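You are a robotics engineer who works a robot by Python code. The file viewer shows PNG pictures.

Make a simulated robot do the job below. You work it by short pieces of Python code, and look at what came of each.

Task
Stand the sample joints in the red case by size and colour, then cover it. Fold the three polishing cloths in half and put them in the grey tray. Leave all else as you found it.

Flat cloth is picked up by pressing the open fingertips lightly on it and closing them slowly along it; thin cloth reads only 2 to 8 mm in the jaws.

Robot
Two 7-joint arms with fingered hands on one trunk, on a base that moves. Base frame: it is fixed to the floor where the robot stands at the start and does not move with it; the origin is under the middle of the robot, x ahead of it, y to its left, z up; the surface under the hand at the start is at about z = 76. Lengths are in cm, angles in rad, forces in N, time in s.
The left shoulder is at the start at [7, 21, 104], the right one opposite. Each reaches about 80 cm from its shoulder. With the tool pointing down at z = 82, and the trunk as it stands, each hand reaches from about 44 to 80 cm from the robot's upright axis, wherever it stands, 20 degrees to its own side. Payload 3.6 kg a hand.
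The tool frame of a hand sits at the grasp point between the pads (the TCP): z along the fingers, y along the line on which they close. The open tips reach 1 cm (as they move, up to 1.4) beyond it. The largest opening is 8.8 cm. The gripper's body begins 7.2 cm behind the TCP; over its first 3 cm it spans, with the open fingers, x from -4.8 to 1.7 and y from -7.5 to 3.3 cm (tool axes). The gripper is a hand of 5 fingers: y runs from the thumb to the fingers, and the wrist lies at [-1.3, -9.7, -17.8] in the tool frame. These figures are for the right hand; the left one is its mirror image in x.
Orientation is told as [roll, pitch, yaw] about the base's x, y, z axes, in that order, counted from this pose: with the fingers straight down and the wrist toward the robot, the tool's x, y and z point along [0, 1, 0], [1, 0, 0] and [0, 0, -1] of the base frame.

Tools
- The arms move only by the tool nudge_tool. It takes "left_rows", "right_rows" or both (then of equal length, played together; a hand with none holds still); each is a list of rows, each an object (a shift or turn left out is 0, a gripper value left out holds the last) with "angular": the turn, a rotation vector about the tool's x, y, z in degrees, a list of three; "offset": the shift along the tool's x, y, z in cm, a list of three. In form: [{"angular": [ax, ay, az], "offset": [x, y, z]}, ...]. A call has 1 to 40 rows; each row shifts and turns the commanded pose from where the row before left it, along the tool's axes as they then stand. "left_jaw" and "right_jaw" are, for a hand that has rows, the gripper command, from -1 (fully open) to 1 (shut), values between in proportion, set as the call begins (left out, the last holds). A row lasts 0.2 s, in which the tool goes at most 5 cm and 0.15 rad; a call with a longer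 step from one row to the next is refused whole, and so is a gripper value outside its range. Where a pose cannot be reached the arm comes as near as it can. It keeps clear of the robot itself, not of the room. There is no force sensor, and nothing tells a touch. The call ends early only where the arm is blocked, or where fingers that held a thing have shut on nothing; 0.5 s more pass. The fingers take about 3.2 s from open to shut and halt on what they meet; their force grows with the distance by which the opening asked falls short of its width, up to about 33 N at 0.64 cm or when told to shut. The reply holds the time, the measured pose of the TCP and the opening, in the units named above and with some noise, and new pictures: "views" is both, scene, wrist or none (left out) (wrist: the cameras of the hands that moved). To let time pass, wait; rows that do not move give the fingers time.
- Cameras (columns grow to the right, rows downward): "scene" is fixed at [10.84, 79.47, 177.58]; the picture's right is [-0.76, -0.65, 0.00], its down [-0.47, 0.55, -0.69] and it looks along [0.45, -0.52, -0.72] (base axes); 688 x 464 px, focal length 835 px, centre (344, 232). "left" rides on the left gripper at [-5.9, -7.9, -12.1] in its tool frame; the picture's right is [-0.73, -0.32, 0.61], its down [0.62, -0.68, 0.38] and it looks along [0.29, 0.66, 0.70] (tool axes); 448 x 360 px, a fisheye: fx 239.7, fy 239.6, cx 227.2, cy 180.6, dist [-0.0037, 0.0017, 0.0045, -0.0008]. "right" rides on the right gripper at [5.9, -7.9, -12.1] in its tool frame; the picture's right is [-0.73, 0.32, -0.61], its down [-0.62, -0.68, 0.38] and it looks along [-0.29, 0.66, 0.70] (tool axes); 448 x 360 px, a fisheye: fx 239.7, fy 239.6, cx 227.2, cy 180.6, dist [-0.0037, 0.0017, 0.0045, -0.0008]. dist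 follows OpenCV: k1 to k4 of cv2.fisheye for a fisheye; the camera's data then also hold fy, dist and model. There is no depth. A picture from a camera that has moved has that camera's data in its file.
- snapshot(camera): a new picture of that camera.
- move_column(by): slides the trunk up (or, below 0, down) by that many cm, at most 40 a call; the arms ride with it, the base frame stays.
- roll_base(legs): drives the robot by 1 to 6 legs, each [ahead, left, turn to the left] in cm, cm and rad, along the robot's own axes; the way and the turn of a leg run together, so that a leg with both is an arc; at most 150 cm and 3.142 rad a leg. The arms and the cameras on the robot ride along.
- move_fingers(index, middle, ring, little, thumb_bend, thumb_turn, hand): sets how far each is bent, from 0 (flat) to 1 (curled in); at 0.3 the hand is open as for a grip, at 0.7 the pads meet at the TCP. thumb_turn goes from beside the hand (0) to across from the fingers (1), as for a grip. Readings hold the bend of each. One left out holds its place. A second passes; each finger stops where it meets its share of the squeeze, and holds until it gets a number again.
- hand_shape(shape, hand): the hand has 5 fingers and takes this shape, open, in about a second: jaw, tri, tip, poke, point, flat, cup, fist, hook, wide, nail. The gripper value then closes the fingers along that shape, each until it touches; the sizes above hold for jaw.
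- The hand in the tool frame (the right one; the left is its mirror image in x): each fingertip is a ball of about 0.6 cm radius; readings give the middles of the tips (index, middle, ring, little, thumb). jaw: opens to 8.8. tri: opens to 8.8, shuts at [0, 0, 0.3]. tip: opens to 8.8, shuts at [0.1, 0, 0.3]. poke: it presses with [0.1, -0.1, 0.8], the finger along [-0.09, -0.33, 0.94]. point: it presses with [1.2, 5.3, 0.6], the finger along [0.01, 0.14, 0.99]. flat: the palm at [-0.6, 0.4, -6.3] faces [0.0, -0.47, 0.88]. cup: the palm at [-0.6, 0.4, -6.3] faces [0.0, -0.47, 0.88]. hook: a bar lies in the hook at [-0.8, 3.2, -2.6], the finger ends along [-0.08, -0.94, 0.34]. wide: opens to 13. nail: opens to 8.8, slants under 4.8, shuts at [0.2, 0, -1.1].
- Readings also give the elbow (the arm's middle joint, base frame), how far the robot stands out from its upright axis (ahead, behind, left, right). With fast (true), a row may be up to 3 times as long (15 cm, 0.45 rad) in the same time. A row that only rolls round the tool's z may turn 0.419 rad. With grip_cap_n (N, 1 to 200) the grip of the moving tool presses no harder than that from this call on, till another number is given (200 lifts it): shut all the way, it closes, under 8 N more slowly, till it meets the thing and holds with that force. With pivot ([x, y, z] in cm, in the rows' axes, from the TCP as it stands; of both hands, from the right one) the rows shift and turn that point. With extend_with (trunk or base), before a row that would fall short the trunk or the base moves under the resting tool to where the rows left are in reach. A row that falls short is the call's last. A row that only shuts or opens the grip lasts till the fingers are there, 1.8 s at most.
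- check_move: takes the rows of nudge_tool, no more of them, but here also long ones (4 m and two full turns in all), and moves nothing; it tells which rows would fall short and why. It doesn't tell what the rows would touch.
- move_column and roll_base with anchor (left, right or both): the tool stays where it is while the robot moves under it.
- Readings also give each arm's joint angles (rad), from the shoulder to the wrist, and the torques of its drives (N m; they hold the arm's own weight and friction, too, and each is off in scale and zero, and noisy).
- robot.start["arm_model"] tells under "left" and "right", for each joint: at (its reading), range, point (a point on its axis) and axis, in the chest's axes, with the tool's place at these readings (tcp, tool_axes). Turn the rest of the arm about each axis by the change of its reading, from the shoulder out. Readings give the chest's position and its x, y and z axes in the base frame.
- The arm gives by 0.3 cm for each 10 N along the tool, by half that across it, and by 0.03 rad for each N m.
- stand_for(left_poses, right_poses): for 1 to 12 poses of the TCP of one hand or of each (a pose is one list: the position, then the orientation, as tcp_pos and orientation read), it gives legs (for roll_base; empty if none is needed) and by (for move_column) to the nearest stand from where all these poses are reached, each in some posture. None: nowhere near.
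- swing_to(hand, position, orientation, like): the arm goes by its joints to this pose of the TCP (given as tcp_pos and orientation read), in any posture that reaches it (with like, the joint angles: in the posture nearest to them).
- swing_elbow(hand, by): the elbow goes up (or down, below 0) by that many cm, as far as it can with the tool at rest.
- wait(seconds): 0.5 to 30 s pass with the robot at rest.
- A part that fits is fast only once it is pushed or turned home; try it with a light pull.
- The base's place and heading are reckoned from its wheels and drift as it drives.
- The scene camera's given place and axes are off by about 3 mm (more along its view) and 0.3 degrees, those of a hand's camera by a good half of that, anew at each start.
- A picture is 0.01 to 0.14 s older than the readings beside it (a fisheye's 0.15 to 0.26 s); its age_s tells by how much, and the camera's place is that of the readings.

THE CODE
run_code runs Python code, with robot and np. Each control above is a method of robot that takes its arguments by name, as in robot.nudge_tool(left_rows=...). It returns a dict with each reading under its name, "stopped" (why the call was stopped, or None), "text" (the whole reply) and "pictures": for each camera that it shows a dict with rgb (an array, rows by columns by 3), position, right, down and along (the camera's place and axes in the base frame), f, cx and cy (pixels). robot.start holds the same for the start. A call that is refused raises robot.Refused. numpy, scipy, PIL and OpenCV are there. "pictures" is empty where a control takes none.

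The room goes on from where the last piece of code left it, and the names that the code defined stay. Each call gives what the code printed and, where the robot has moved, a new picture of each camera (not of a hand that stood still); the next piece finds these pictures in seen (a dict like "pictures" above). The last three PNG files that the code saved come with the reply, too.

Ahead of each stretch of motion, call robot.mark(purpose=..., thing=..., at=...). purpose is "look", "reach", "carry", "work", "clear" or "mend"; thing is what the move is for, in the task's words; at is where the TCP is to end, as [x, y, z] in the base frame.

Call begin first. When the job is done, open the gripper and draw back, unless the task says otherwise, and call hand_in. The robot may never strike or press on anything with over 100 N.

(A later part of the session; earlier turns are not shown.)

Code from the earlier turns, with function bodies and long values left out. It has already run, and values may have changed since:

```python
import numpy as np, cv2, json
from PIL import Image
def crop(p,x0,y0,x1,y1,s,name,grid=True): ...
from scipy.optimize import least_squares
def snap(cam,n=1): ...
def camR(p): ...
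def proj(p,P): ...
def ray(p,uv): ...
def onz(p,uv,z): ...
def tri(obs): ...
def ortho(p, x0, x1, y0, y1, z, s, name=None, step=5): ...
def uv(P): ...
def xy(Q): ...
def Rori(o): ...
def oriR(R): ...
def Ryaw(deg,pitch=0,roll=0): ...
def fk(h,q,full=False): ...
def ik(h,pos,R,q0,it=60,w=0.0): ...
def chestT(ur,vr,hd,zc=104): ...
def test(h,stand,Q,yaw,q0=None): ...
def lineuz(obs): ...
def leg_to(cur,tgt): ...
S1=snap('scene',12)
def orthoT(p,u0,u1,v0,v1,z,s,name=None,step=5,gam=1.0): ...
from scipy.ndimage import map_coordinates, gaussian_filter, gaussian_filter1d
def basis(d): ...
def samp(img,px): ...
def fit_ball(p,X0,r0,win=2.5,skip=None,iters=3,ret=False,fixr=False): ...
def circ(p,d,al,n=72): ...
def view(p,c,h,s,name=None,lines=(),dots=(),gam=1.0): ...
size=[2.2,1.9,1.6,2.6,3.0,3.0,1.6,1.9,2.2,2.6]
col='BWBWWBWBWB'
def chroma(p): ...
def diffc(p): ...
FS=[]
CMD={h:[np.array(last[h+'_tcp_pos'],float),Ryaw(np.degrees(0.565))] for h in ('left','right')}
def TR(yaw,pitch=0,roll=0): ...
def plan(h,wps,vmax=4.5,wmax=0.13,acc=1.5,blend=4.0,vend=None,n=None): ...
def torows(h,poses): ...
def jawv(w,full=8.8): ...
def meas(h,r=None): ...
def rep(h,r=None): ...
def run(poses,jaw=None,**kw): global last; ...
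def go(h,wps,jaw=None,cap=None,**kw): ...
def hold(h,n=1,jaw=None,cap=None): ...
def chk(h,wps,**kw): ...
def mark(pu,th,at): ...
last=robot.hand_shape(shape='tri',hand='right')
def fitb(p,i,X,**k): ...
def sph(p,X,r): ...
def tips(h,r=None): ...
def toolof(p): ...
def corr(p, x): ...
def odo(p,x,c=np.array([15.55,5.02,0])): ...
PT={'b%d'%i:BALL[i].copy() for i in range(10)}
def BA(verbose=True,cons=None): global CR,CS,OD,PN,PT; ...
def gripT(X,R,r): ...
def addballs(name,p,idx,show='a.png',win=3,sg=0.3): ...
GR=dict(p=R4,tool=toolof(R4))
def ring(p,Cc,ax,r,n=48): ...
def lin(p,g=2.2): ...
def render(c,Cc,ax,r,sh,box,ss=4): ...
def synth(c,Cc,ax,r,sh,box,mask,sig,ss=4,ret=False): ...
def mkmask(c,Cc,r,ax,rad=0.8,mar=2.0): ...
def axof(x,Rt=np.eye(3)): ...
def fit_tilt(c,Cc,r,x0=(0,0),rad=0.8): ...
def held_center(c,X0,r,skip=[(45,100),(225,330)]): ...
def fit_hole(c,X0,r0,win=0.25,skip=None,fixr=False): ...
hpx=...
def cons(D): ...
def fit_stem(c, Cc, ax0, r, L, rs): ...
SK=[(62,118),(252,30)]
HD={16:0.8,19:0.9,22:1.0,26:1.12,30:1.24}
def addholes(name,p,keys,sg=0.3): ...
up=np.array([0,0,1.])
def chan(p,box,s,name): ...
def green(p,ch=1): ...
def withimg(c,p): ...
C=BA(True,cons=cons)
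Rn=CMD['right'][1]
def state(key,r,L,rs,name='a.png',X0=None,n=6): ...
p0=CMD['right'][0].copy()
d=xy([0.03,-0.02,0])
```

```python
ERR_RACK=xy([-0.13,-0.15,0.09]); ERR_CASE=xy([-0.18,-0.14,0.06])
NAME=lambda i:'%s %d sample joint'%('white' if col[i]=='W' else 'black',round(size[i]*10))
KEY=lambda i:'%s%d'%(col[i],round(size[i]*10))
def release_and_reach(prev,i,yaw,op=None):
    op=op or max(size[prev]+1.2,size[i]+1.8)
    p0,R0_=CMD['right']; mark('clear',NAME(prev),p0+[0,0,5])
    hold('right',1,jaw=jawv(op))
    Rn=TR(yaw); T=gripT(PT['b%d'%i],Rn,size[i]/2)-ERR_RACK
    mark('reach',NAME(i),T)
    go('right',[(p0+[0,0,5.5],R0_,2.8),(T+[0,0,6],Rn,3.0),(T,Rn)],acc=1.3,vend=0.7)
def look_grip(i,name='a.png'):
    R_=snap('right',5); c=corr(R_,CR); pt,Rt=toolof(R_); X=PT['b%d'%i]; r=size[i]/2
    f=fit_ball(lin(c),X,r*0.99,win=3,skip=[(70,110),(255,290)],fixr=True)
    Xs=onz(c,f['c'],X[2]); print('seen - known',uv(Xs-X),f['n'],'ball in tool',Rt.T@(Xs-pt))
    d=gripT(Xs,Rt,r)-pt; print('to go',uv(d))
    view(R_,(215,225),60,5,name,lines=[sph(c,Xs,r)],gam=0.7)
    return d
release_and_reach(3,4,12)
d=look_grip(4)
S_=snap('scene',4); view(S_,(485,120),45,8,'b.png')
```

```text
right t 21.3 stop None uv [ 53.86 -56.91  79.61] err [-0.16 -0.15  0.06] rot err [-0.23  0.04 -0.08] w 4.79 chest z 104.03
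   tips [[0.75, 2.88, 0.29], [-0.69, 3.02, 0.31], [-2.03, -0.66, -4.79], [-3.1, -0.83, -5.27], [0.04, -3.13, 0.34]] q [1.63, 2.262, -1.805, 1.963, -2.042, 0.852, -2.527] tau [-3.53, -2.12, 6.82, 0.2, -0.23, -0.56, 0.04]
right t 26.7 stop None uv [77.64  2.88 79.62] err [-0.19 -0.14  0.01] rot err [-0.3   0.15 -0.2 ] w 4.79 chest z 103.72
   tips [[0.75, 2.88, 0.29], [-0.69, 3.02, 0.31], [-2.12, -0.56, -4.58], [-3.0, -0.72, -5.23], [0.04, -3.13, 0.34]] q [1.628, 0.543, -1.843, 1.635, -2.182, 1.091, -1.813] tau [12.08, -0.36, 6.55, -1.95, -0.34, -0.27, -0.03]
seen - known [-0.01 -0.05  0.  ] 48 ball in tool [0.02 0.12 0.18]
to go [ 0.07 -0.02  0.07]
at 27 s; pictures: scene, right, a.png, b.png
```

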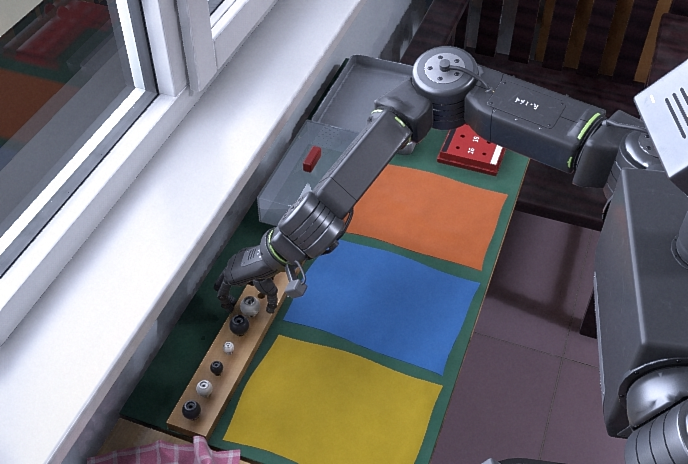

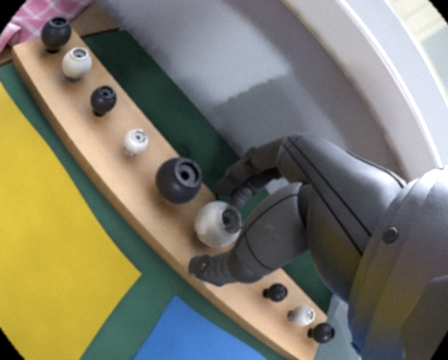

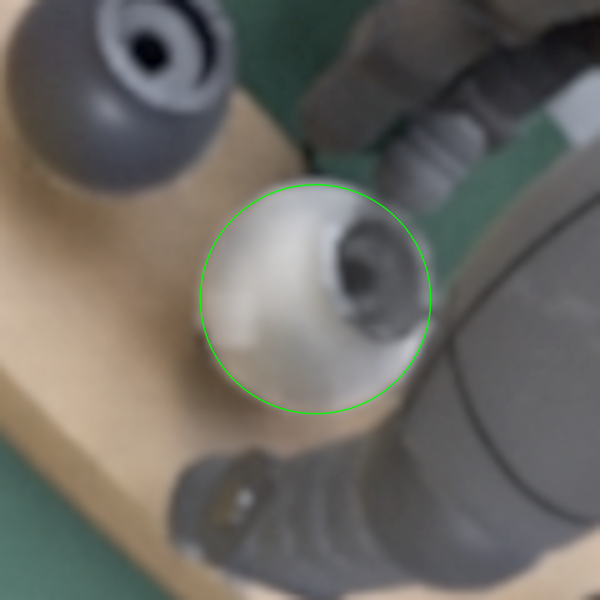

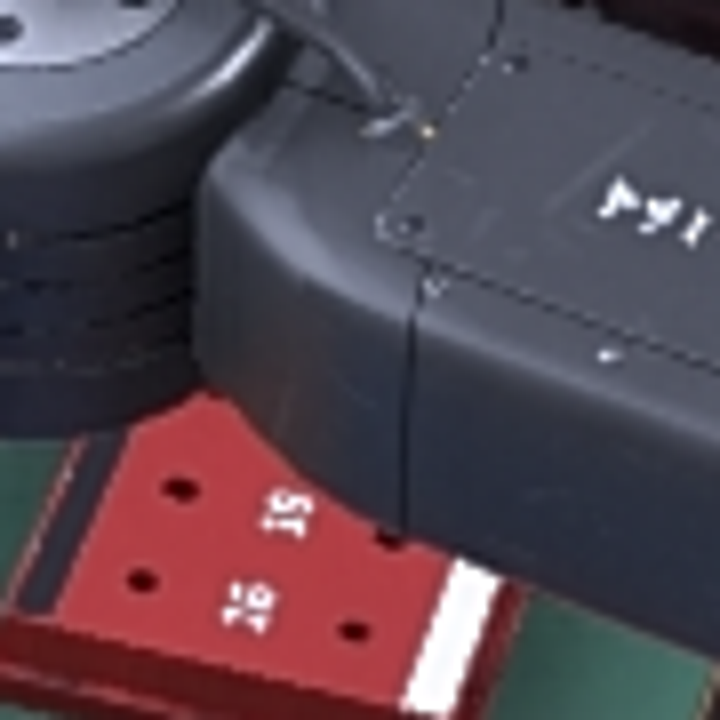

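```python
LL=lambda r:2.7+0.95*(r-1.3)
ERR_RACK=xy([-0.17,-0.14,0.04])
def grip_and_carry(i,yaw,d=None,hov=0.5):
    r=size[i]/2; key=KEY(i)
    if d is not None and np.linalg.norm(d)>0.13: run({'right':[(CMD['right'][0]+d,CMD['right'][1])]})
    hold('right',1,jaw=1.0,cap=6)
    R_=snap('right',3); pt,Rt=toolof(R_); c=corr(R_,CR)
    X0=Rt.T@(PT['b%d'%i]-pt); Cc,f=held_center(c,PT['b%d'%i],r,skip=SK); X1=Rt.T@(Cc-pt); print('ball in tool',X0,X1,f['n'])
    GR.update(X0=X0,img=R_)
    if last['right_width']<0.3*size[i] or np.linalg.norm(X1-X0)>0.3: print('grip looks wrong'); return False
    p0,R0_=CMD['right']; Rn=TR(yaw); T=PT[key]+[0,0,hov]-Rn@(X0+[0,0,LL(r)])-ERR_CASE
    mark('carry',NAME(i),T-[0,0,hov+1.1])
    go('right',[(p0+[0,0,6.5],R0_,3.2),(np.r_[T[:2],86.5],Rn,2.6),(T,Rn)],acc=1.0,vend=0.7)
    return True
def survey(i,name='a.png',keys=None):
    r=size[i]/2; key=KEY(i); R_=snap('right',8); c=corr(R_,CR); pt,Rt=toolof(R_)
    # free holes in view tell where the case is for this picture
    ds=[]
    for k in hpx:
        if k in FILLED or k==key: continue
        px=proj(c,PT[k])
        if not(8<px[0]<440 and 8<px[1]<352): continue
        f=fit_hole(c,PT[k],HD[int(k[1:])]/2,win=0.3)
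        if f['n']>=44 and abs(2*f['r']-HD[int(k[1:])])<0.06: ds.append((np.linalg.norm(PT[k]-PT[key]),k,f['X']-PT[k]))
    ds.sort(key=lambda z:z[0]); print([(k,uv(d)[:2]) for _,k,d in ds])
    off=np.average([z[2] for z in ds],0,[1/z[0]**2 for z in ds]) if ds else np.zeros(3)
    H=PT[key]+off
    Cc,f=held_center(c,pt+Rt@GR['X0'],r,skip=SK)
    fs=fit_stem(c,Cc,up,r,LL(r),HD[int(key[1:])]/2-0.03); so,e=fit_tilt(c,Cc,r)
    print('centre',Rt.T@(Cc-pt),f['n'],'stem tilt',fs['x'],round(fs['rs'],3),fs['n'],'socket tilt',so,round(e,2))
    print('tip-hole',uv(fs['tip']-H),'by socket',uv(Cc-axof(so)*LL(r)-H),'centre-hole',uv(Cc-H))
    a=view(R_,f['c']-[8,0],32,8,lines=[sph(c,Cc,r),fs['out'],(ring(c,H,up,HD[int(key[1:])]/2),(0,255,255))],dots=list(fs['E'])+list(f['edge'][::2]),gam=0.7)
    b=view(R_,f['c']-[8,0],32,8,gam=0.7); S_=snap('scene',6)
    e=view(S_,proj(C['S'],Cc)+[0,4],16,16,gam=0.7)
    Image.fromarray(np.hstack([a,b,e])).save(name)
    return dict(H=H,C=Cc,tip=fs['tip'],tips=Cc-axof(so)*LL(r),R=R_,S=S_)
FILLED={'W26'}
if grip_and_carry(4,-33,d): sv=survey(4)
```

```text
right t 28.7 stop None uv [77.66  2.86 79.63] err [-0.17 -0.16  0.02] rot err [-0.25  0.18 -0.32] w 2.27 chest z 103.72
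   tips [[0.7, 1.77, 0.49], [-0.7, 1.55, 0.24], [-2.1, -0.46, -5.0], [-2.99, -0.74, -5.51], [-0.06, -2.03, 0.23]] q [1.628, 0.545, -1.843, 1.635, -2.18, 1.091, -1.813] tau [11.7, -0.76, 6.38, -0.93, -0.45, -0.19, -0.03]
ball in tool [0.09 0.12 0.19] [0.05 0.16 0.16] 32
right t 34.6 stop None uv [ 53.72 -61.83  81.51] err [-0.24 -0.18  0.01] rot err [-0.22  0.34  0.22] w 2.2 chest z 104.05
   tips [[0.64, 1.56, 0.33], [-0.64, 1.48, 0.34], [-2.09, -0.38, -5.41], [-3.04, -0.49, -5.93], [0.02, -2.02, 0.27]] q [1.787, 2.25, -1.773, 1.792, -1.962, 0.972, -2.719] tau [-3.3, -5.04, 6.74, 0.38, -0.16, -0.6, 0.03]
[('B30', array([0.09, 0.03])), ('B26', array([0.04, 0.04])), ('W22', array([0.  , 0.06])), ('B22', array([0.04, 0.07])), ('B19', array([0.04, 0.08]))]
centre [0.06 0.13 0.17] 32 stem tilt [-0.3  -0.09] 0.609 22 socket tilt [-1.04 -2.32] 0.08
tip-hole [-0.1  -0.12  0.45] by socket [-0.07 -0.    0.46] centre-hole [-0.12 -0.12  3.34]
at 35 s; pictures: scene, right, a.png
```

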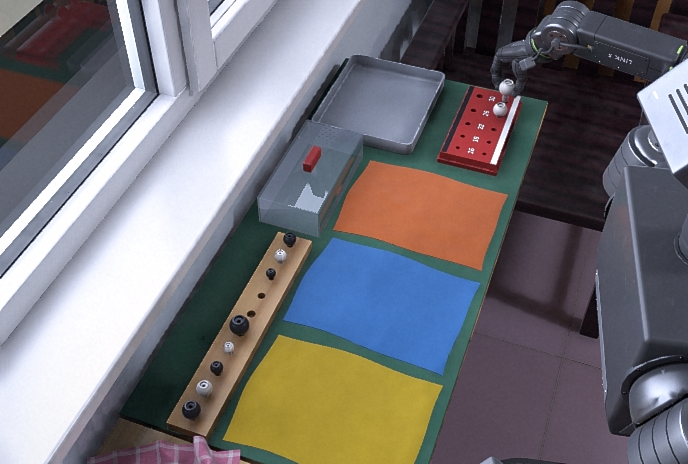

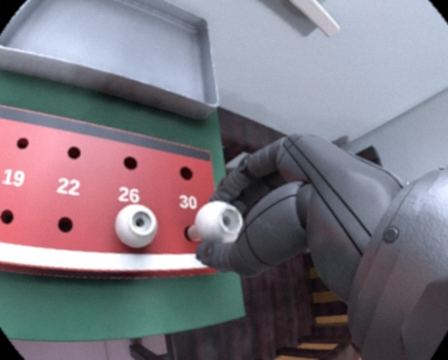

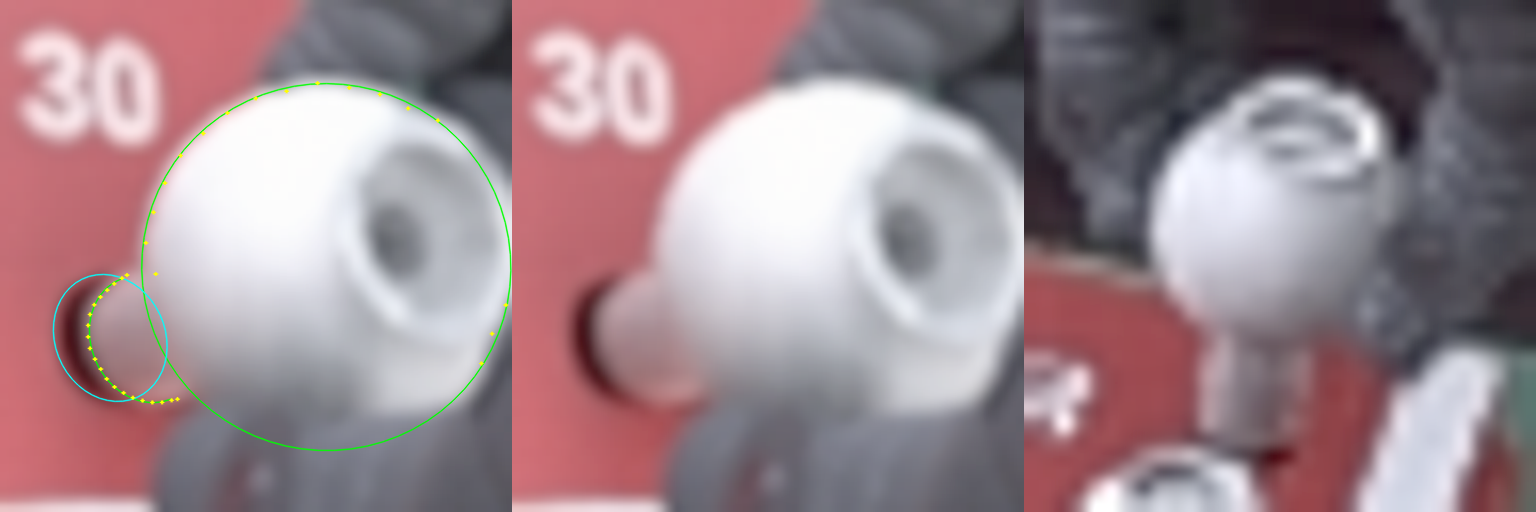

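```python
def insert(i,sv,w=0.65):
    r=size[i]/2; p0,Rn=CMD['right']; p0=p0.copy()
    t=w*sv['tip']+(1-w)*sv['tips']-sv['H']; d=np.r_[-t[:2],0]; e0=(meas('right')[0]-p0)[2]
    dz=t[2]+0.35; n=max(3,int(np.ceil(dz/0.22)))
    run({'right':[(p0+d*min(1,(k+1)/1.0)+[0,0,-dz*(k+0.5)/(n-0.5)],Rn) for k in range(n)]})
    e1=(meas('right')[0]-CMD['right'][0])[2]
    R_=snap('right',3); c=corr(R_,CR); pt,Rt=toolof(R_); Cc,f=held_center(c,pt+Rt@GR['X0'],r,skip=SK); so,e=fit_tilt(c,Cc,r)
    print('gave %.2f'%(e1-e0),'centre',Rt.T@(Cc-pt),'centre-hole',uv(Cc-sv['H']),'socket',so)
    a=view(R_,f['c']-[8,0],32,8,gam=0.7); Image.fromarray(a).save('b.png')
    if e1-e0>0.13 or np.linalg.norm(Rt.T@(Cc-pt)-GR['X0'])>0.2:
        print('resists'); return False
    return seat(i,sv,Cc)
def seat(i,sv,Cc):
    r=size[i]/2; p0,Rn=CMD['right']; p0=p0.copy(); t=Cc-sv['H']; e0=(meas('right')[0]-p0)[2]
    dz=t[2]-(1.62+0.95*(r-1.3))+0.14; d=np.r_[-t[:2],0]*0.8
    run({'right':[(p0+d*min(1,s*1.6)+[0,0,-dz*s],Rn) for s in (0.3,0.6,0.85,1.0)]})
    R_=snap('right',3); c=corr(R_,CR); pt,Rt=toolof(R_); Cc,f=held_center(c,pt+Rt@GR['X0'],r,skip=SK); so,e=fit_tilt(c,Cc,r)
    print('gave %.2f'%((meas('right')[0]-CMD['right'][0])[2]-e0),'centre',Rt.T@(Cc-pt),'centre-hole',uv(Cc-sv['H']),'expected z %.2f'%(1.62+0.95*(r-1.3)),'socket',so)
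    S_=snap('scene',4)
    Image.fromarray(np.hstack([view(R_,f['c']-[8,0],32,8,gam=0.7),view(S_,proj(C['S'],Cc)+[0,4],16,16,gam=0.7)])).save('c.png')
    FILLED.add(KEY(i)); return True
insert(4,sv)
```

```text
right t 35.8 stop None uv [ 53.8  -61.69  80.77] err [-0.25 -0.11  0.07] rot err [-0.22  0.34  0.11] w 2.24 chest z 104.05
   tips [[0.82, 1.55, 0.42], [-0.82, 1.44, 0.29], [-2.09, -0.38, -5.41], [-3.04, -0.49, -5.93], [0.17, -1.99, 0.31]] q [1.785, 2.246, -1.796, 1.792, -1.976, 0.951, -2.705] tau [-3.75, -4.71, 6.86, 0.32, -0.15, -0.72, 0.0]
gave 0.06 centre [0.11 0.14 0.19] centre-hole [0.   0.06 2.6 ] socket [-0.16  0.01]
right t 37.0 stop None uv [ 53.78 -61.76  79.92] err [-0.27 -0.13  0.15] rot err [-0.23  0.29  0.22] w 2.27 chest z 104.05
   tips [[0.71, 1.54, 0.26], [-0.82, 1.44, 0.29], [-2.09, -0.38, -5.41], [-3.04, -0.49, -5.93], [0.01, -1.95, 0.32]] q [1.785, 2.244, -1.824, 1.784, -1.983, 0.923, -2.7] tau [-3.48, -5.07, 6.27, 0.25, -0.02, -0.57, -0.04]
gave 0.08 centre [0.04 0.16 0.15] centre-hole [-0.05 -0.07  1.78] expected z 1.81 socket [-1.19 -0.32]
at 37 s; pictures: scene, right, b.png, c.png
```

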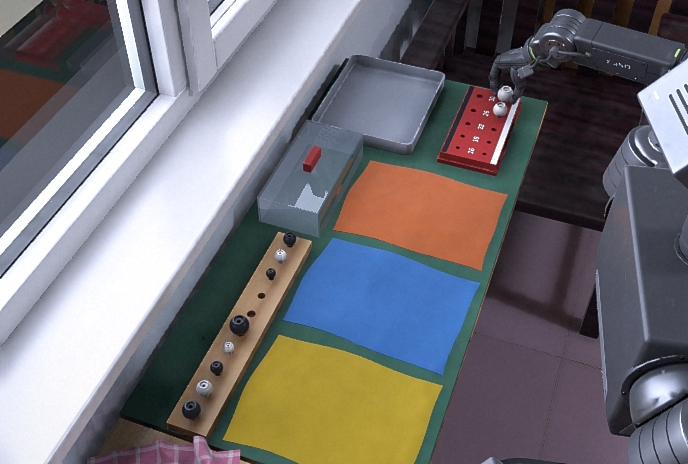

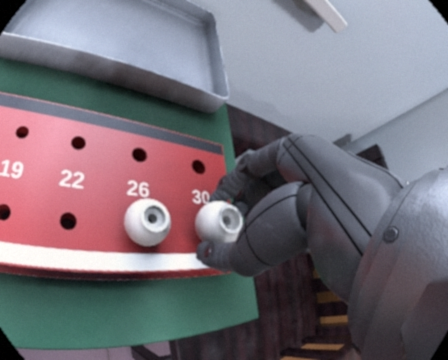

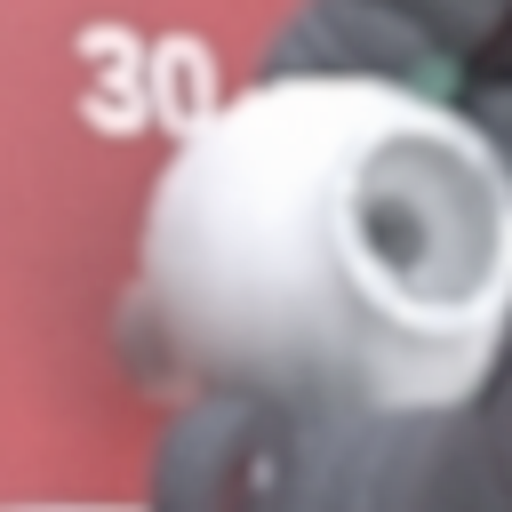

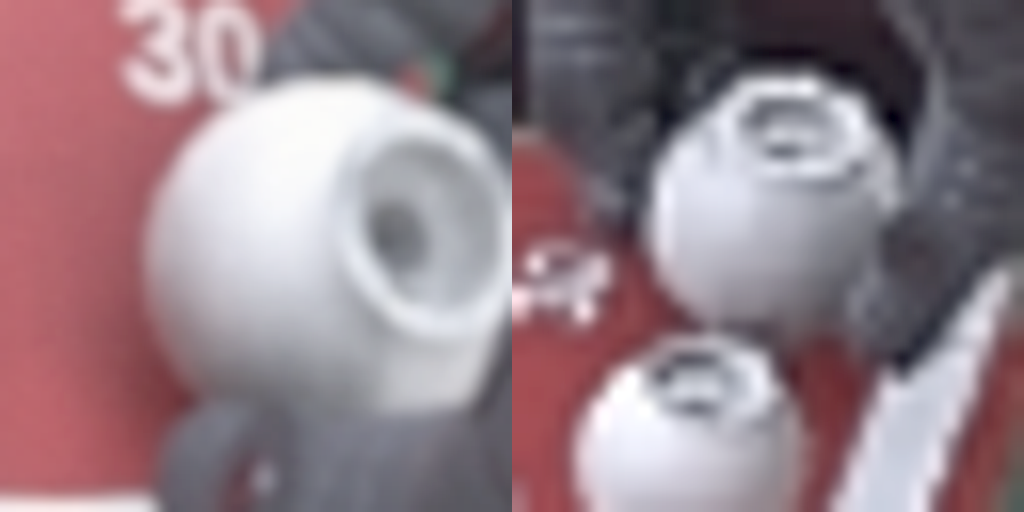

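```python
def standing(keys,R_=None):
    R_=R_ or snap('right',4); c=corr(R_,CR)
    for k in keys:
        r=int(k[1:])/20; X=PT[k]+[0,0,1.62+0.95*(r-1.3)]
        px=proj(c,X)
        if not(25<px[0]<425 and 25<px[1]<335): continue
        f=fit_ball(lin(c),X,r*0.99,win=4,skip=[(75,105)]); D=r*0.99/np.sin(f['al'])
        Xc=c['position']+f['d']*D; Xz=onz(c,f['c'],X[2])
        print(k,'by size',uv(Xc-X),'at the expected height',uv(Xz-X),f['n'])
standing(['W26'])
release_and_reach(4,8,22)
d=look_grip(8)
```

```text
W26 by size [-0.15 -0.04  0.13] at the expected height [-0.12 -0.08  0.  ] 63
right t 38.6 stop None uv [ 53.79 -61.78  79.86] err [-0.25 -0.16  0.09] rot err [-0.22  0.34  0.22] w 4.2 chest z 104.05
   tips [[0.67, 2.69, 0.27], [-0.69, 2.75, 0.32], [-2.09, -0.64, -4.83], [-3.16, -0.74, -5.29], [0.04, -2.8, 0.29]] q [1.785, 2.244, -1.824, 1.784, -1.983, 0.923, -2.7] tau [-3.56, -4.65, 6.97, 0.33, -0.14, -0.55, -0.01]
right t 44.9 stop None uv [77.63 18.04 79.27] err [-0.13 -0.19 -0.04] rot err [-0.28  0.14 -0.  ] w 4.2 chest z 103.91
   tips [[0.67, 2.69, 0.27], [-0.69, 2.75, 0.32], [-2.16, -0.44, -4.69], [-3.05, -0.66, -5.14], [0.04, -2.8, 0.29]] q [1.607, 0.093, -1.869, 1.18, -2.025, 0.969, -1.988] tau [13.21, -0.08, 5.17, -1.74, -0.3, -0.27, -0.06]
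seen - known [-0.08 -0.11  0.  ] 53 ball in tool [ 0.06 -0.04  0.18]
to go [-0.12 -0.03  0.07]
at 45 s; pictures: scene, right, a.png
```

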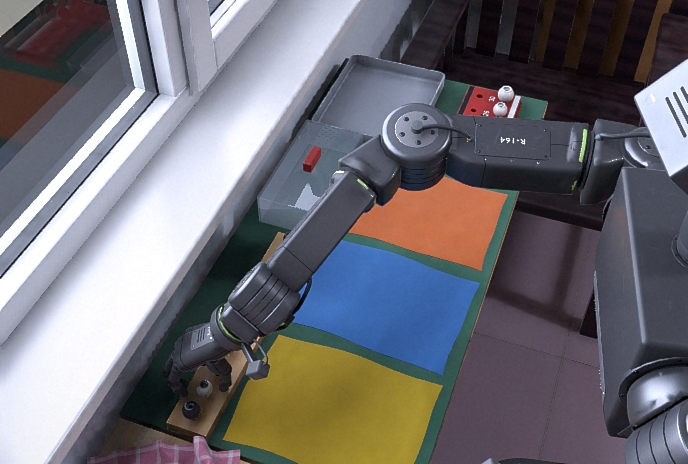

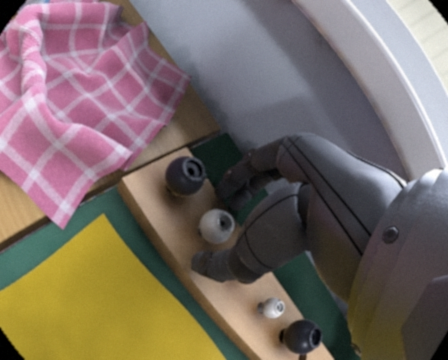

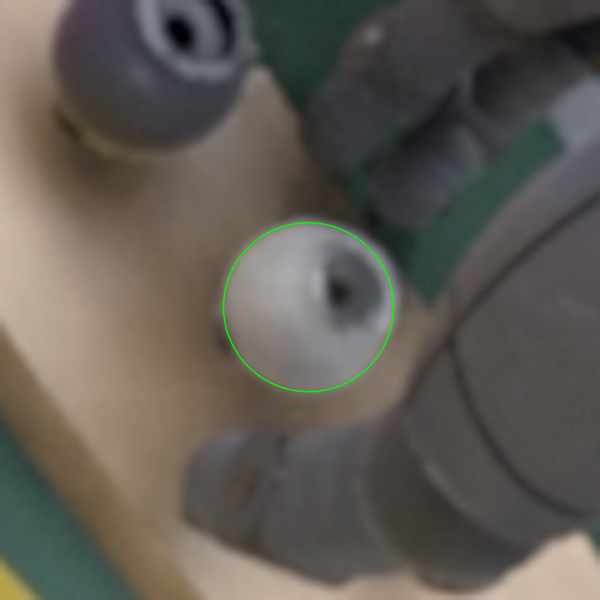

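```python
def look_grip(i,name='a.png'):
    R_=snap('right',5); c=corr(R_,CR); pt,Rt=toolof(R_); X=PT['b%d'%i]; r=size[i]/2
    f=fit_ball(lin(c),X,r*0.99,win=3,skip=[(70,110),(255,290)],fixr=True)
    Xs=onz(c,f['c'],X[2]); print('seen - known',uv(Xs-X),f['n'],'ball in tool',Rt.T@(Xs-pt))
    if f['n']>=35 and np.linalg.norm(Xs-X)<0.3: PT['b%d'%i]=Xs
    d=gripT(PT['b%d'%i],Rt,r)-pt; print('to go',uv(d))
    view(R_,(215,225),60,5,name,lines=[sph(c,Xs,r)],gam=0.7)
    return d
d=look_grip(8)
ERR_CASE=xy([-0.22,-0.15,0.04])
if grip_and_carry(8,-28,d): sv=survey(8)
```

```text
seen - known [-0.08 -0.11  0.  ] 52 ball in tool [ 0.06 -0.05  0.18]
to go [-0.12 -0.03  0.07]
right t 45.6 stop None uv [77.52 18.   79.29] err [-0.12 -0.19 -0.09] rot err [-0.28  0.14 -0.  ] w 4.2 chest z 103.91
   tips [[0.67, 2.69, 0.27], [-0.69, 2.75, 0.32], [-2.16, -0.44, -4.69], [-3.05, -0.66, -5.14], [0.04, -2.8, 0.29]] q [1.609, 0.096, -1.869, 1.187, -2.026, 0.97, -1.983] tau [12.73, -0.14, 5.24, -1.66, -0.31, -0.23, 0.05]
right t 47.8 stop None uv [77.52 18.   79.29] err [-0.12 -0.19 -0.09] rot err [-0.28  0.14 -0.  ] w 1.12 chest z 103.91
   tips [[0.77, 1.33, 0.35], [-0.65, 1.04, 0.24], [-2.07, -0.63, -5.0], [-3.01, -0.72, -5.47], [-0.14, -1.51, 0.34]] q [1.609, 0.096, -1.869, 1.187, -2.026, 0.97, -1.983] tau [12.68, -0.99, 5.1, -1.8, -0.39, -0.28, -0.01]
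ball in tool [0.07 0.05 0.2 ] [0.22 0.26 0.13] 33
right t 53.9 stop None uv [ 53.8  -52.73  81.25] err [-0.19 -0.18  0.1 ] rot err [-0.17  0.43  0.09] w 1.4 chest z 104.11
   tips [[0.83, 1.4, 0.23], [-0.77, 1.07, 0.31], [-2.12, -0.43, -5.27], [-3.1, -0.59, -5.76], [-0.08, -1.43, 0.21]] q [1.656, 2.292, -1.772, 2.112, -2.075, 0.953, -2.47] tau [-3.96, -2.86, 6.2, -0.35, -0.17, -0.46, -0.01]
[('W19', array([ 0.06, -0.02])), ('B22', array([ 0.12, -0.06])), ('B19', array([ 0.11, -0.03])), ('W16', array([0.05, 0.03])), ('B16', array([0.12, 0.04]))]
centre [0.19 0.27 0.11] 33 stem tilt [0.15 0.94] 0.495 28 socket tilt [ 0.86 -1.28] 0.08
tip-hole [ 0.19 -0.07  0.65] by socket [0.16 0.03 0.65] centre-hole [ 0.2  -0.02  3.16]
at 54 s; pictures: scene, right, a.png
```

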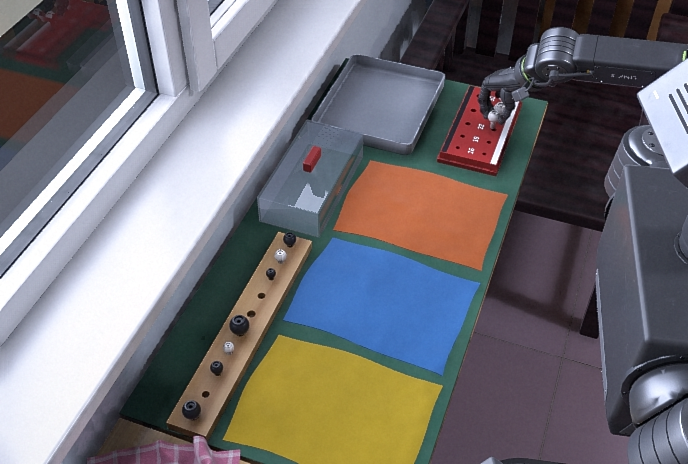

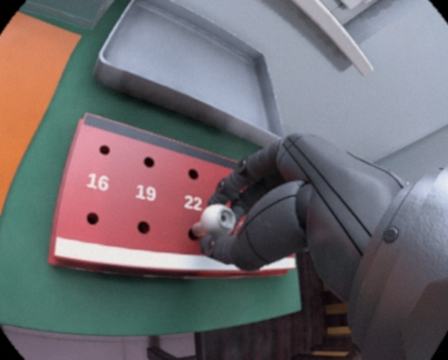

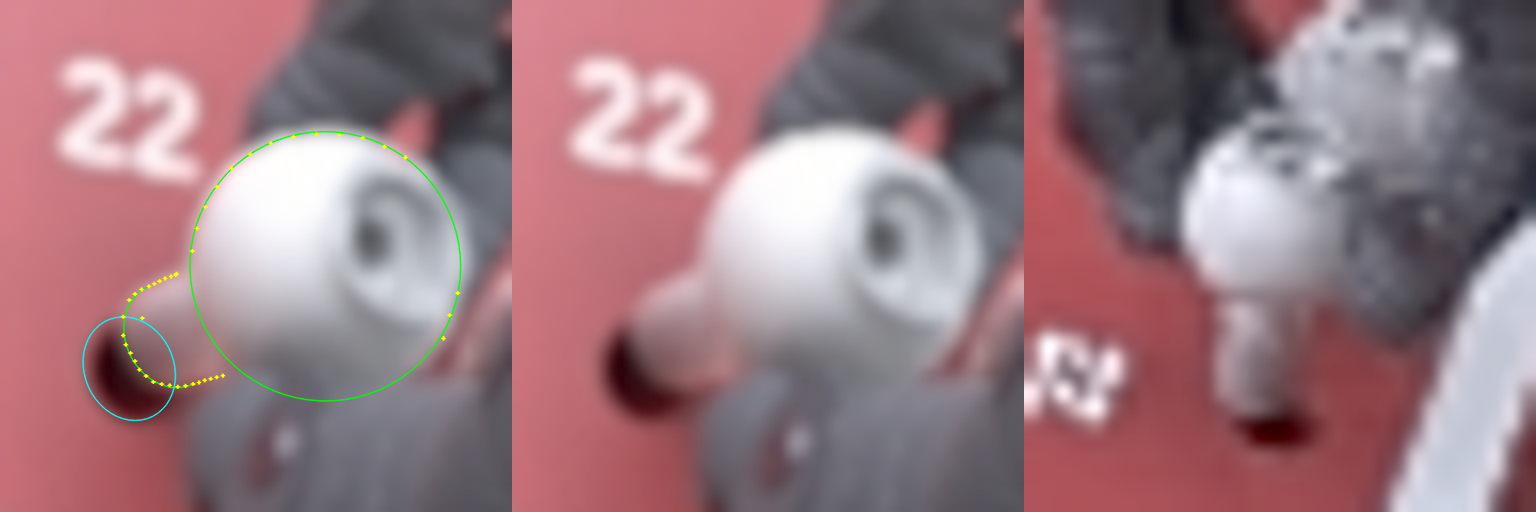

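```python
def rackshift():
    S_=snap('scene',4); cs=withimg(C['S'],S_)
    for i in range(10):
        if KEY(i) in FILLED or col[i]=='W': continue
        X=onz(cs,FS[i]['c'],PT['b%d'%i][2]); f=fit_ball(S_|{k:S1[k] for k in('position','right','down','along')},onz(S1,FS[i]['c'],78.1+size[i]/2),size[i]/2,skip=[(60,120),(245,295)])
        print(i,uv(onz(cs,f['c'],X[2])-X)[:2],f['n'],end='; ')
    print()
rackshift()
def held_center(c,X0,r,skip=SK):
    f=fit_ball(lin(c),X0,r*0.99,win=3.5,skip=skip,fixr=True)
    return onz(c,f['c'],X0[2]),f
def survey2(i):
    sv=survey(i); pt,Rt=toolof(sv['R']); GR['X0']=Rt.T@(sv['C']-pt); return sv
sv=survey2(8)
insert(8,sv)
```

```text
0 [-0.01  0.01] 44; 2 [-0.  0.] 48; 5 [ 0.02 -0.05] 47; 7 [-0. -0.] 48; 9 [ 0.   -0.02] 40; 
[('W19', array([ 0.06, -0.02])), ('B22', array([ 0.12, -0.06])), ('B19', array([ 0.11, -0.03])), ('W16', array([0.05, 0.03])), ('B16', array([0.12, 0.04]))]
centre [0.14 0.33 0.2 ] 33 stem tilt [0.24 0.58] 0.498 28 socket tilt [ 1.08 -1.51] 0.08
tip-hole [ 0.22 -0.12  0.56] by socket [ 0.18 -0.02  0.56] centre-hole [ 0.23 -0.09  3.07]
right t 55.2 stop None uv [ 53.59 -52.64  80.29] err [-0.2  -0.18  0.05] rot err [-0.17  0.43  0.09] w 1.44 chest z 104.11
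   tips [[0.75, 1.22, 0.32], [-0.81, 1.0, 0.32], [-2.12, -0.43, -5.27], [-3.1, -0.59, -5.76], [-0.08, -1.43, 0.21]] q [1.655, 2.293, -1.803, 2.114, -2.101, 0.927, -2.454] tau [-3.29, -2.74, 6.57, -0.43, -0.29, -0.7, 0.01]
gave -0.05 centre [0.15 0.34 0.2 ] centre-hole [0.03 0.   2.1 ] socket [1.65 1.11]
right t 56.3 stop None uv [ 53.54 -52.67  79.53] err [-0.23 -0.2   0.1 ] rot err [-0.06  0.41  0.09] w 1.44 chest z 104.11
   tips [[0.75, 1.22, 0.32], [-0.81, 1.0, 0.32], [-2.12, -0.43, -5.27], [-3.1, -0.59, -5.76], [-0.08, -1.43, 0.21]] q [1.655, 2.293, -1.829, 2.108, -2.119, 0.904, -2.443] tau [-3.74, -1.6, 6.08, 0.04, -0.17, -0.61, 0.02]
gave 0.05 centre [0.14 0.33 0.2 ] centre-hole [-0.04 -0.03  1.35] expected z 1.43 socket [0.9 3.4]
at 56 s; pictures: scene, right, a.png, b.png, c.png
```

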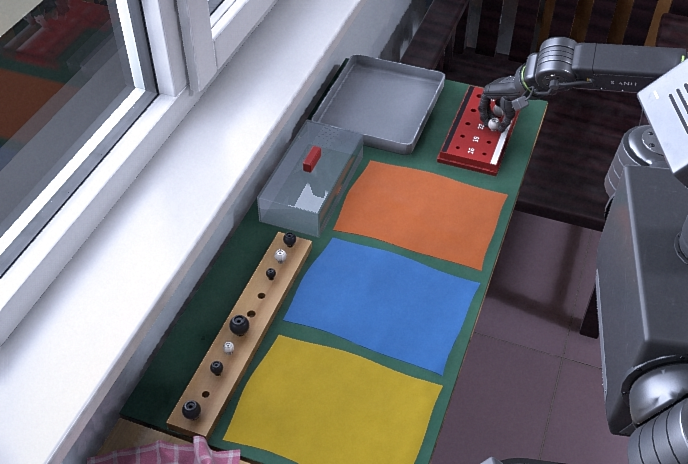

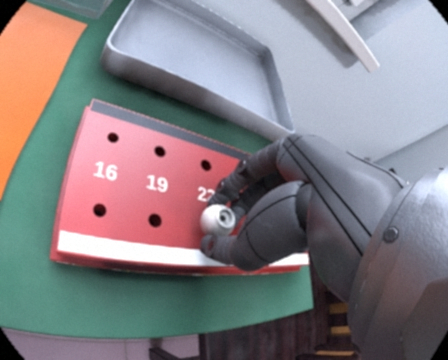

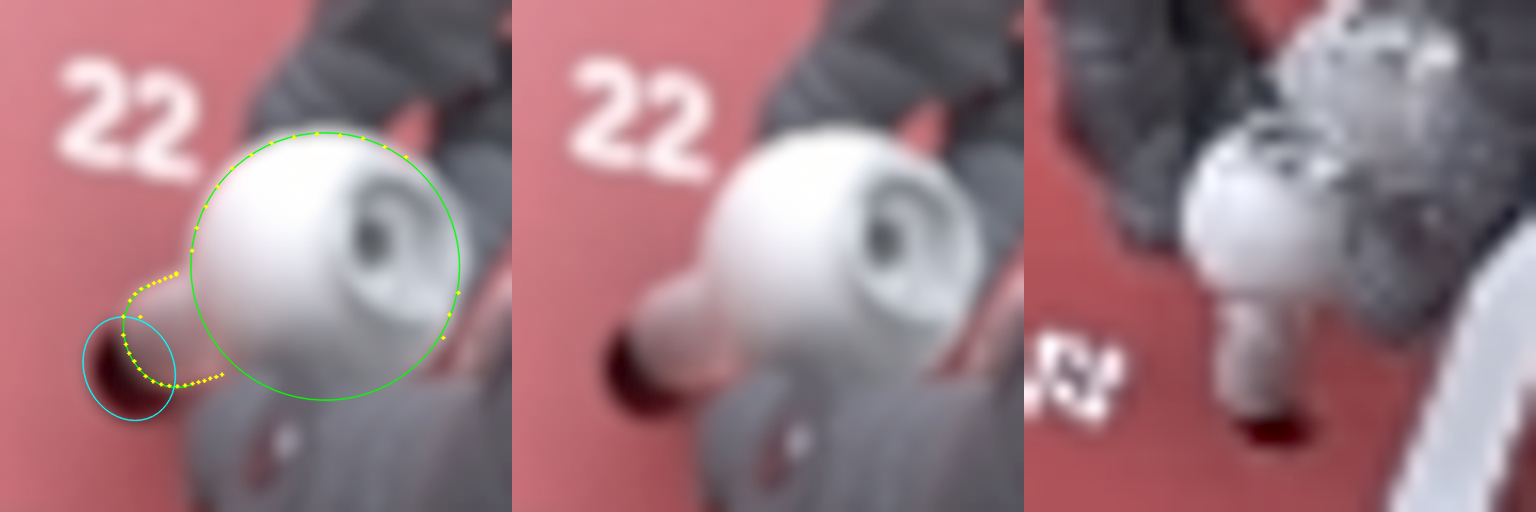

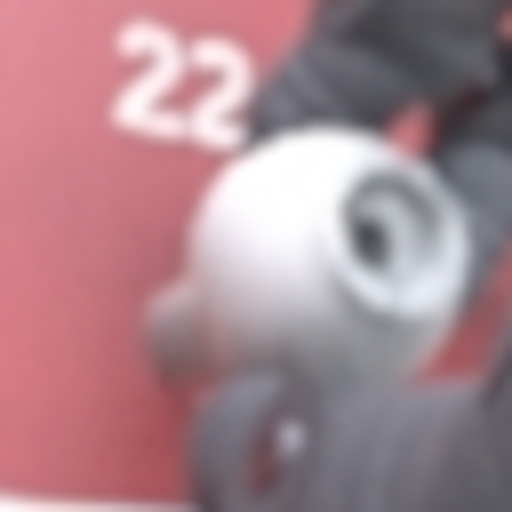

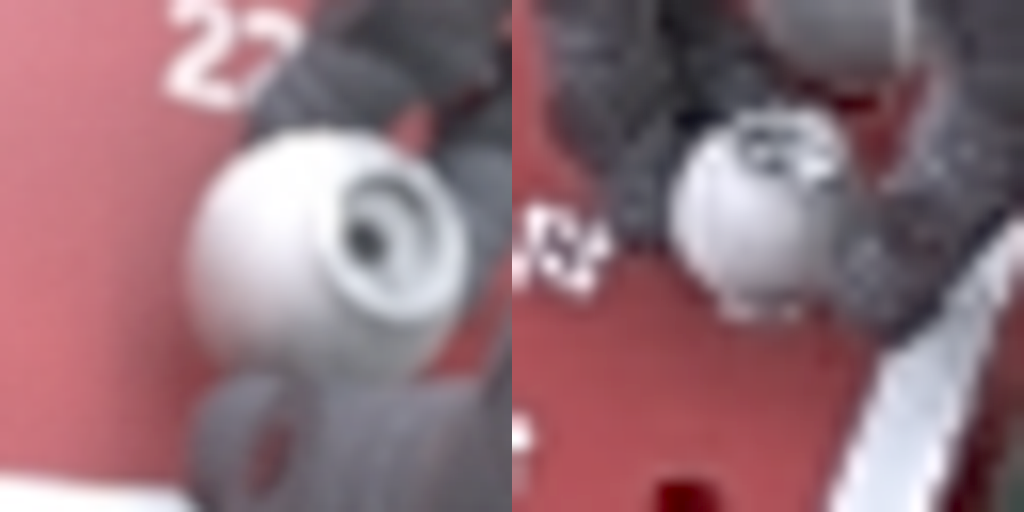

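```python
ERR_RACK=xy([-0.14,-0.14,0.0])
release_and_reach(8,1,6,op=3.7)
d=look_grip(1)
```

```text
right t 58.0 stop None uv [ 53.52 -52.68  79.53] err [-0.25 -0.21  0.1 ] rot err [-0.17  0.43  0.09] w 3.64 chest z 104.11
   tips [[0.77, 2.48, 0.35], [-0.73, 2.37, 0.25], [-2.06, -0.56, -4.74], [-3.02, -0.64, -5.26], [-0.05, -2.48, 0.3]] q [1.655, 2.293, -1.829, 2.108, -2.119, 0.904, -2.443] tau [-3.42, -2.04, 6.57, 0.16, -0.24, -0.45, -0.02]
right t 62.7 stop None uv [77.74 -8.59 79.19] err [-0.22 -0.17  0.02] rot err [-0.33  0.03  0.01] w 3.64 chest z 104.0
   tips [[0.77, 2.48, 0.35], [-0.73, 2.37, 0.25], [-2.06, -0.56, -4.74], [-3.14, -0.69, -5.2], [-0.05, -2.48, 0.3]] q [1.501, 0.869, -1.696, 1.801, -2.272, 1.136, -1.902] tau [9.98, 0.1, 7.04, -0.32, -0.49, -0.12, -0.04]
seen - known [-0.12 -0.    0.  ] 49 ball in tool [0.1  0.04 0.28]
to go [-0.04  0.05 -0.03]
at 63 s; pictures: scene, right, a.png
```

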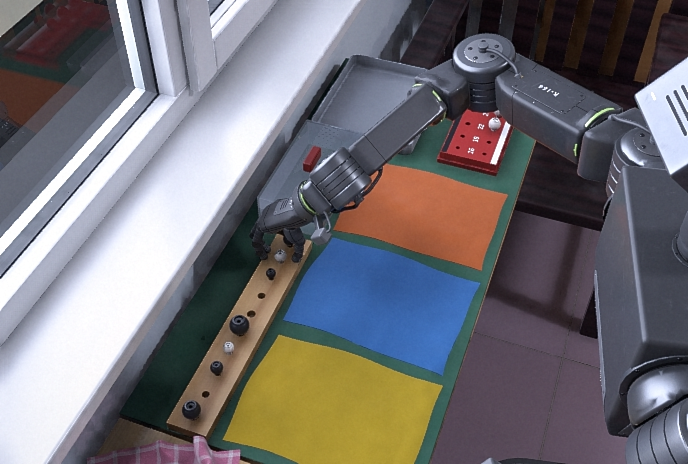

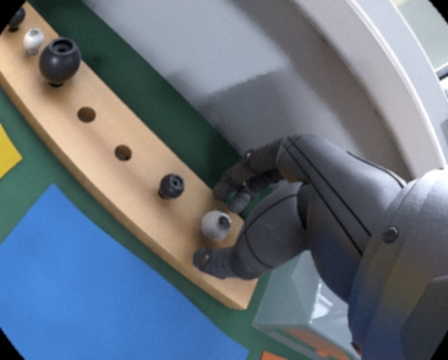

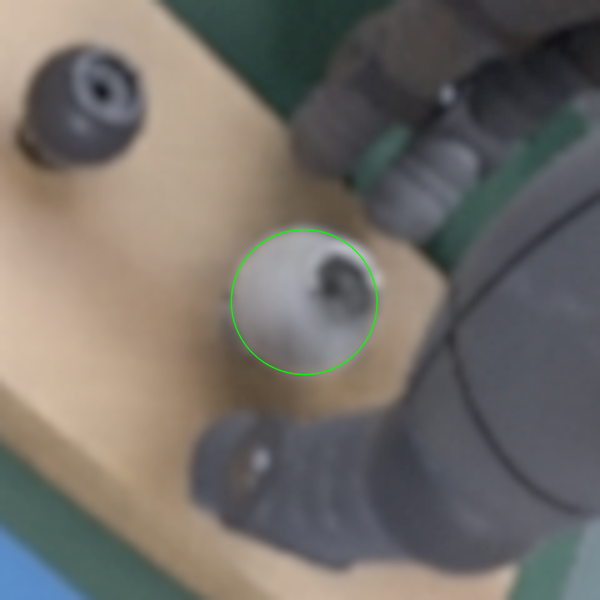

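```python
def grip_and_carry(i,yaw,d=None,hov=0.5):
    r=size[i]/2; key=KEY(i)
    if d is not None and np.linalg.norm(d)>0.15: run({'right':[(CMD['right'][0]+d,CMD['right'][1])]})
    hold('right',1,jaw=1.0,cap=6)
    R_=snap('right',3); pt,Rt=toolof(R_); c=corr(R_,CR)
    X0=Rt.T@(PT['b%d'%i]-pt); Cc,f=held_center(c,PT['b%d'%i],r,skip=SK); X1=Rt.T@(Cc-pt); print('ball in tool',X0,X1,f['n'])
    view(R_,(215,225),32,8,'b.png',lines=[sph(c,Cc,r)],gam=0.6)
    GR.update(X0=X0,img=R_)
    if last['right_width']<0.2*size[i] or (np.linalg.norm(X1-X0)>0.45 and f['n']>=24): print('grip looks wrong'); return False
    if f['n']>=24: GR['X0']=X0=X1
    return carry(i,yaw,hov)
def carry(i,yaw,hov=0.5):
    r=size[i]/2; key=KEY(i)
    p0,R0_=CMD['right']; Rn=TR(yaw); T=PT[key]+xy([0.05,0,hov])-Rn@(GR['X0']+[0,0,LL(r)])-ERR_CASE
    mark('carry',NAME(i),T-[0,0,hov+1.1])
    go('right',[(p0+[0,0,6.5],R0_,3.2),(np.r_[T[:2],86.5],Rn,2.6),(T,Rn)],acc=1.0,vend=0.7)
    return True
if grip_and_carry(1,-26,d): sv=survey2(1)
```

```text
right t 64.7 stop None uv [77.74 -8.58 79.19] err [-0.22 -0.16  0.02] rot err [-0.33  0.03  0.01] w 1.01 chest z 104.0
   tips [[0.67, 1.2, 0.45], [-0.83, 0.97, 0.34], [-2.07, -0.57, -5.01], [-3.02, -0.56, -5.49], [0.0, -1.31, 0.31]] q [1.501, 0.869, -1.696, 1.801, -2.272, 1.136, -1.902] tau [9.89, -0.23, 6.88, -0.2, -0.44, -0.23, 0.01]
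ball in tool [0.1  0.05 0.28] [0.08 0.34 0.28] 32
right t 69.6 stop None uv [ 53.44 -48.69  81.18] err [-0.29 -0.17  0.09] rot err [ 0.13  0.1  -0.02] w 1.05 chest z 103.98
   tips [[0.8, 1.2, 0.35], [-0.71, 0.84, 0.32], [-2.12, -0.43, -5.6], [-3.15, -0.44, -5.9], [0.03, -1.3, 0.32]] q [1.677, 2.314, -1.794, 2.25, -2.143, 0.997, -2.384] tau [-3.18, -2.86, 5.43, -0.2, -0.35, -0.51, -0.02]
[('W16', array([-0.  , -0.05])), ('B19', array([ 0.05, -0.08])), ('B16', array([ 0.05, -0.05]))]
centre [0.12 0.35 0.28] 29 stem tilt [ 6.14 -7.58] 0.41 33 socket tilt [ 1.15 -4.42] 0.08
tip-hole [-0.25  0.37  0.59] by socket [-0.04  0.24  0.56] centre-hole [0.01 0.06 2.92]
at 70 s; pictures: scene, right, b.png, a.png
```

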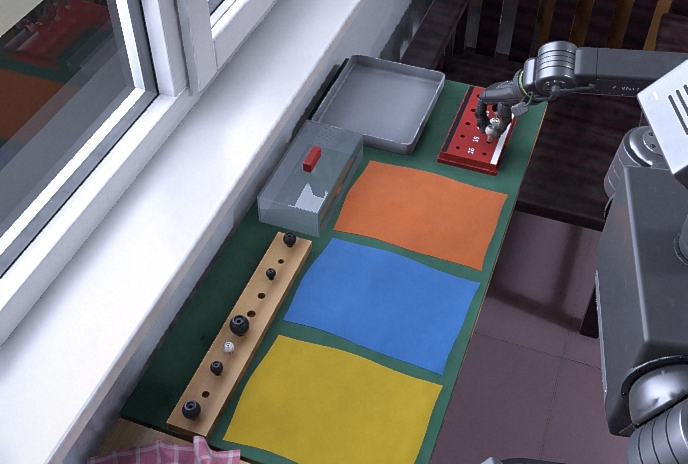

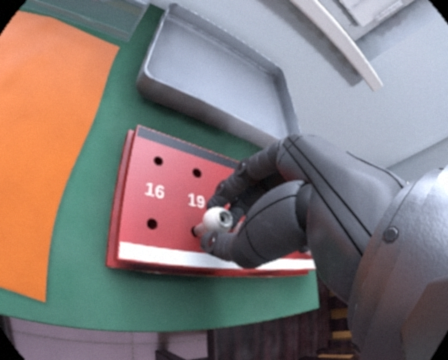

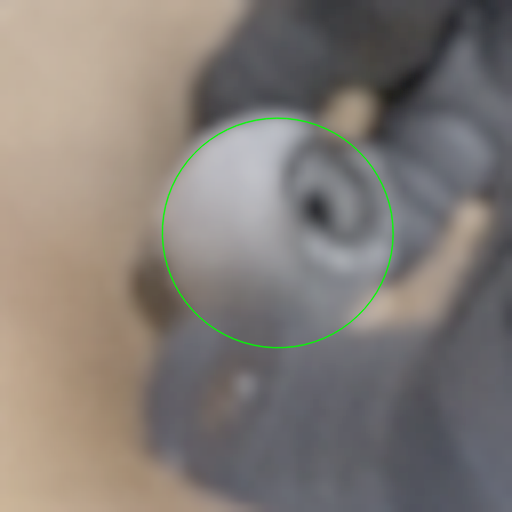

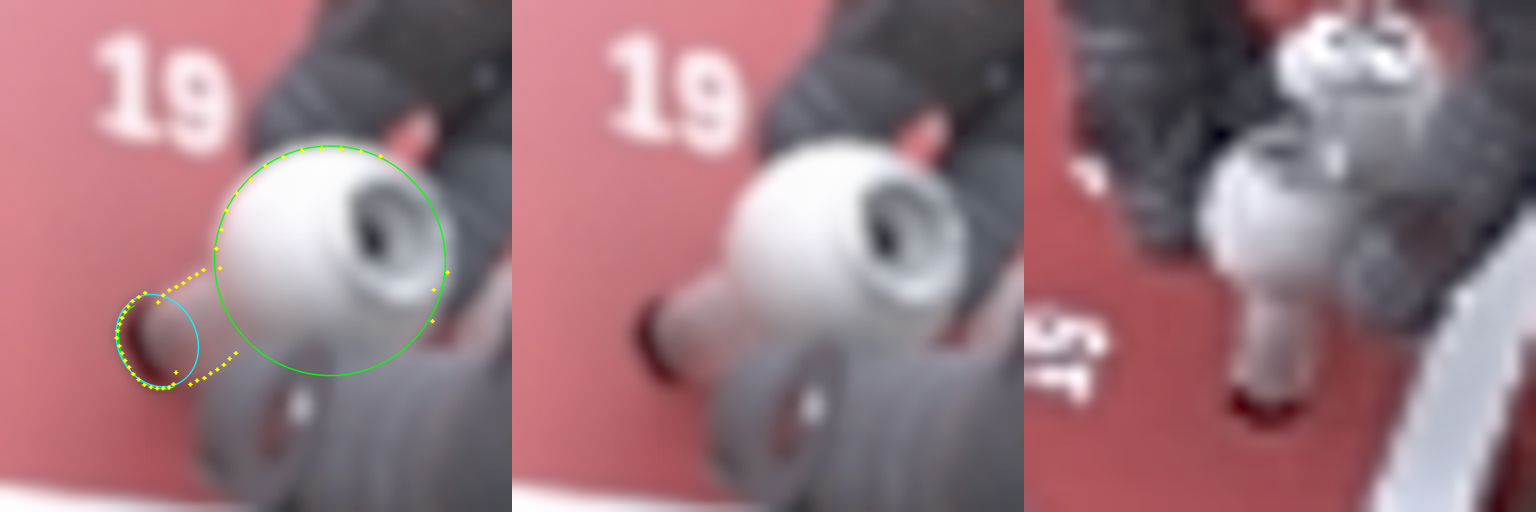

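```python
def fit_stem(c,Cc,ax0,r,L,rs,white=None):
    lin_=(c['rgb']/255.)**2.2*255
    if white is None: white=lin_[int(proj(c,Cc)[1]),int(proj(c,Cc)[0])-4].mean()>40
    img=np.repeat((lin_[...,1] if white else -lin_[...,0])[...,None],3,-1)
    a0=uv(ax0); x=np.degrees([np.arctan(a0[0]/a0[2]),np.arctan(a0[1]/a0[2])])
    def outline(x,rs_):
        ax=axof(x); T=Cc-ax*L; v=T-c['position']; w=v-ax*(v@ax); w/=np.linalg.norm(w); s=np.cross(ax,w)
        ph=np.radians(np.arange(-90,91,10.)); N=-np.cos(ph)[:,None]*w+np.sin(ph)[:,None]*s
        P=T+rs_*N; t=np.arange(0.1,1.2,0.1)
        P=np.vstack([P,T+rs_*s+t[:,None]*ax,T-rs_*s+t[:,None]*ax]); N=np.vstack([N,np.tile(s,(len(t),1)),np.tile(-s,(len(t),1))])
        return P,N
    for it in range(4):
        P,N=outline(x,rs); px=proj(c,P); n=proj(c,P+0.01*N)-px; n/=np.linalg.norm(n,axis=1,keepdims=True)
        cc=proj(c,Cc); rp=r/np.linalg.norm(Cc-c['position'])*c['f']; vis=np.linalg.norm(px-cc,axis=1)>rp+1.5
        w_=3.5 if it==0 else 2.0; t=np.arange(-w_-1,w_+1.01,0.1)
        v=samp(img,px[:,None,:]+n[:,None,:]*t[None,:,None])[...,0]; g=-gaussian_filter1d(v,5,axis=1,order=1,mode='nearest')[:,10:-10]
        j=g.argmax(1); ok=vis&(j>0)&(j<g.shape[1]-1)&(g.max(1)>0); E=px+n*t[j+10][:,None]
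        s=least_squares(lambda y:np.r_[((proj(c,outline(y[:2],y[2])[0])-E)*n).sum(1)[ok],(y[2]-rs)/0.03*0.3],np.r_[x,rs],loss='cauchy',f_scale=0.4); x=s.x[:2]
    return dict(x=x,ax=axof(x),tip=Cc-axof(x)*L,rs=s.x[2],E=E[ok],n=int((np.abs(s.fun)<0.6).sum()),out=proj(c,outline(x,s.x[2])[0][:19]))
sv=survey2(1)
```

```text
[('W16', array([-0.  , -0.05])), ('B19', array([ 0.05, -0.08])), ('B16', array([ 0.05, -0.05]))]
centre [0.12 0.35 0.28] 29 stem tilt [1.55 0.74] 0.411 30 socket tilt [ 0.93 -4.19] 0.08
tip-hole [-0.06  0.02  0.55] by socket [-0.03  0.23  0.56] centre-hole [0.   0.05 2.92]
at 70 s; pictures: a.png
```

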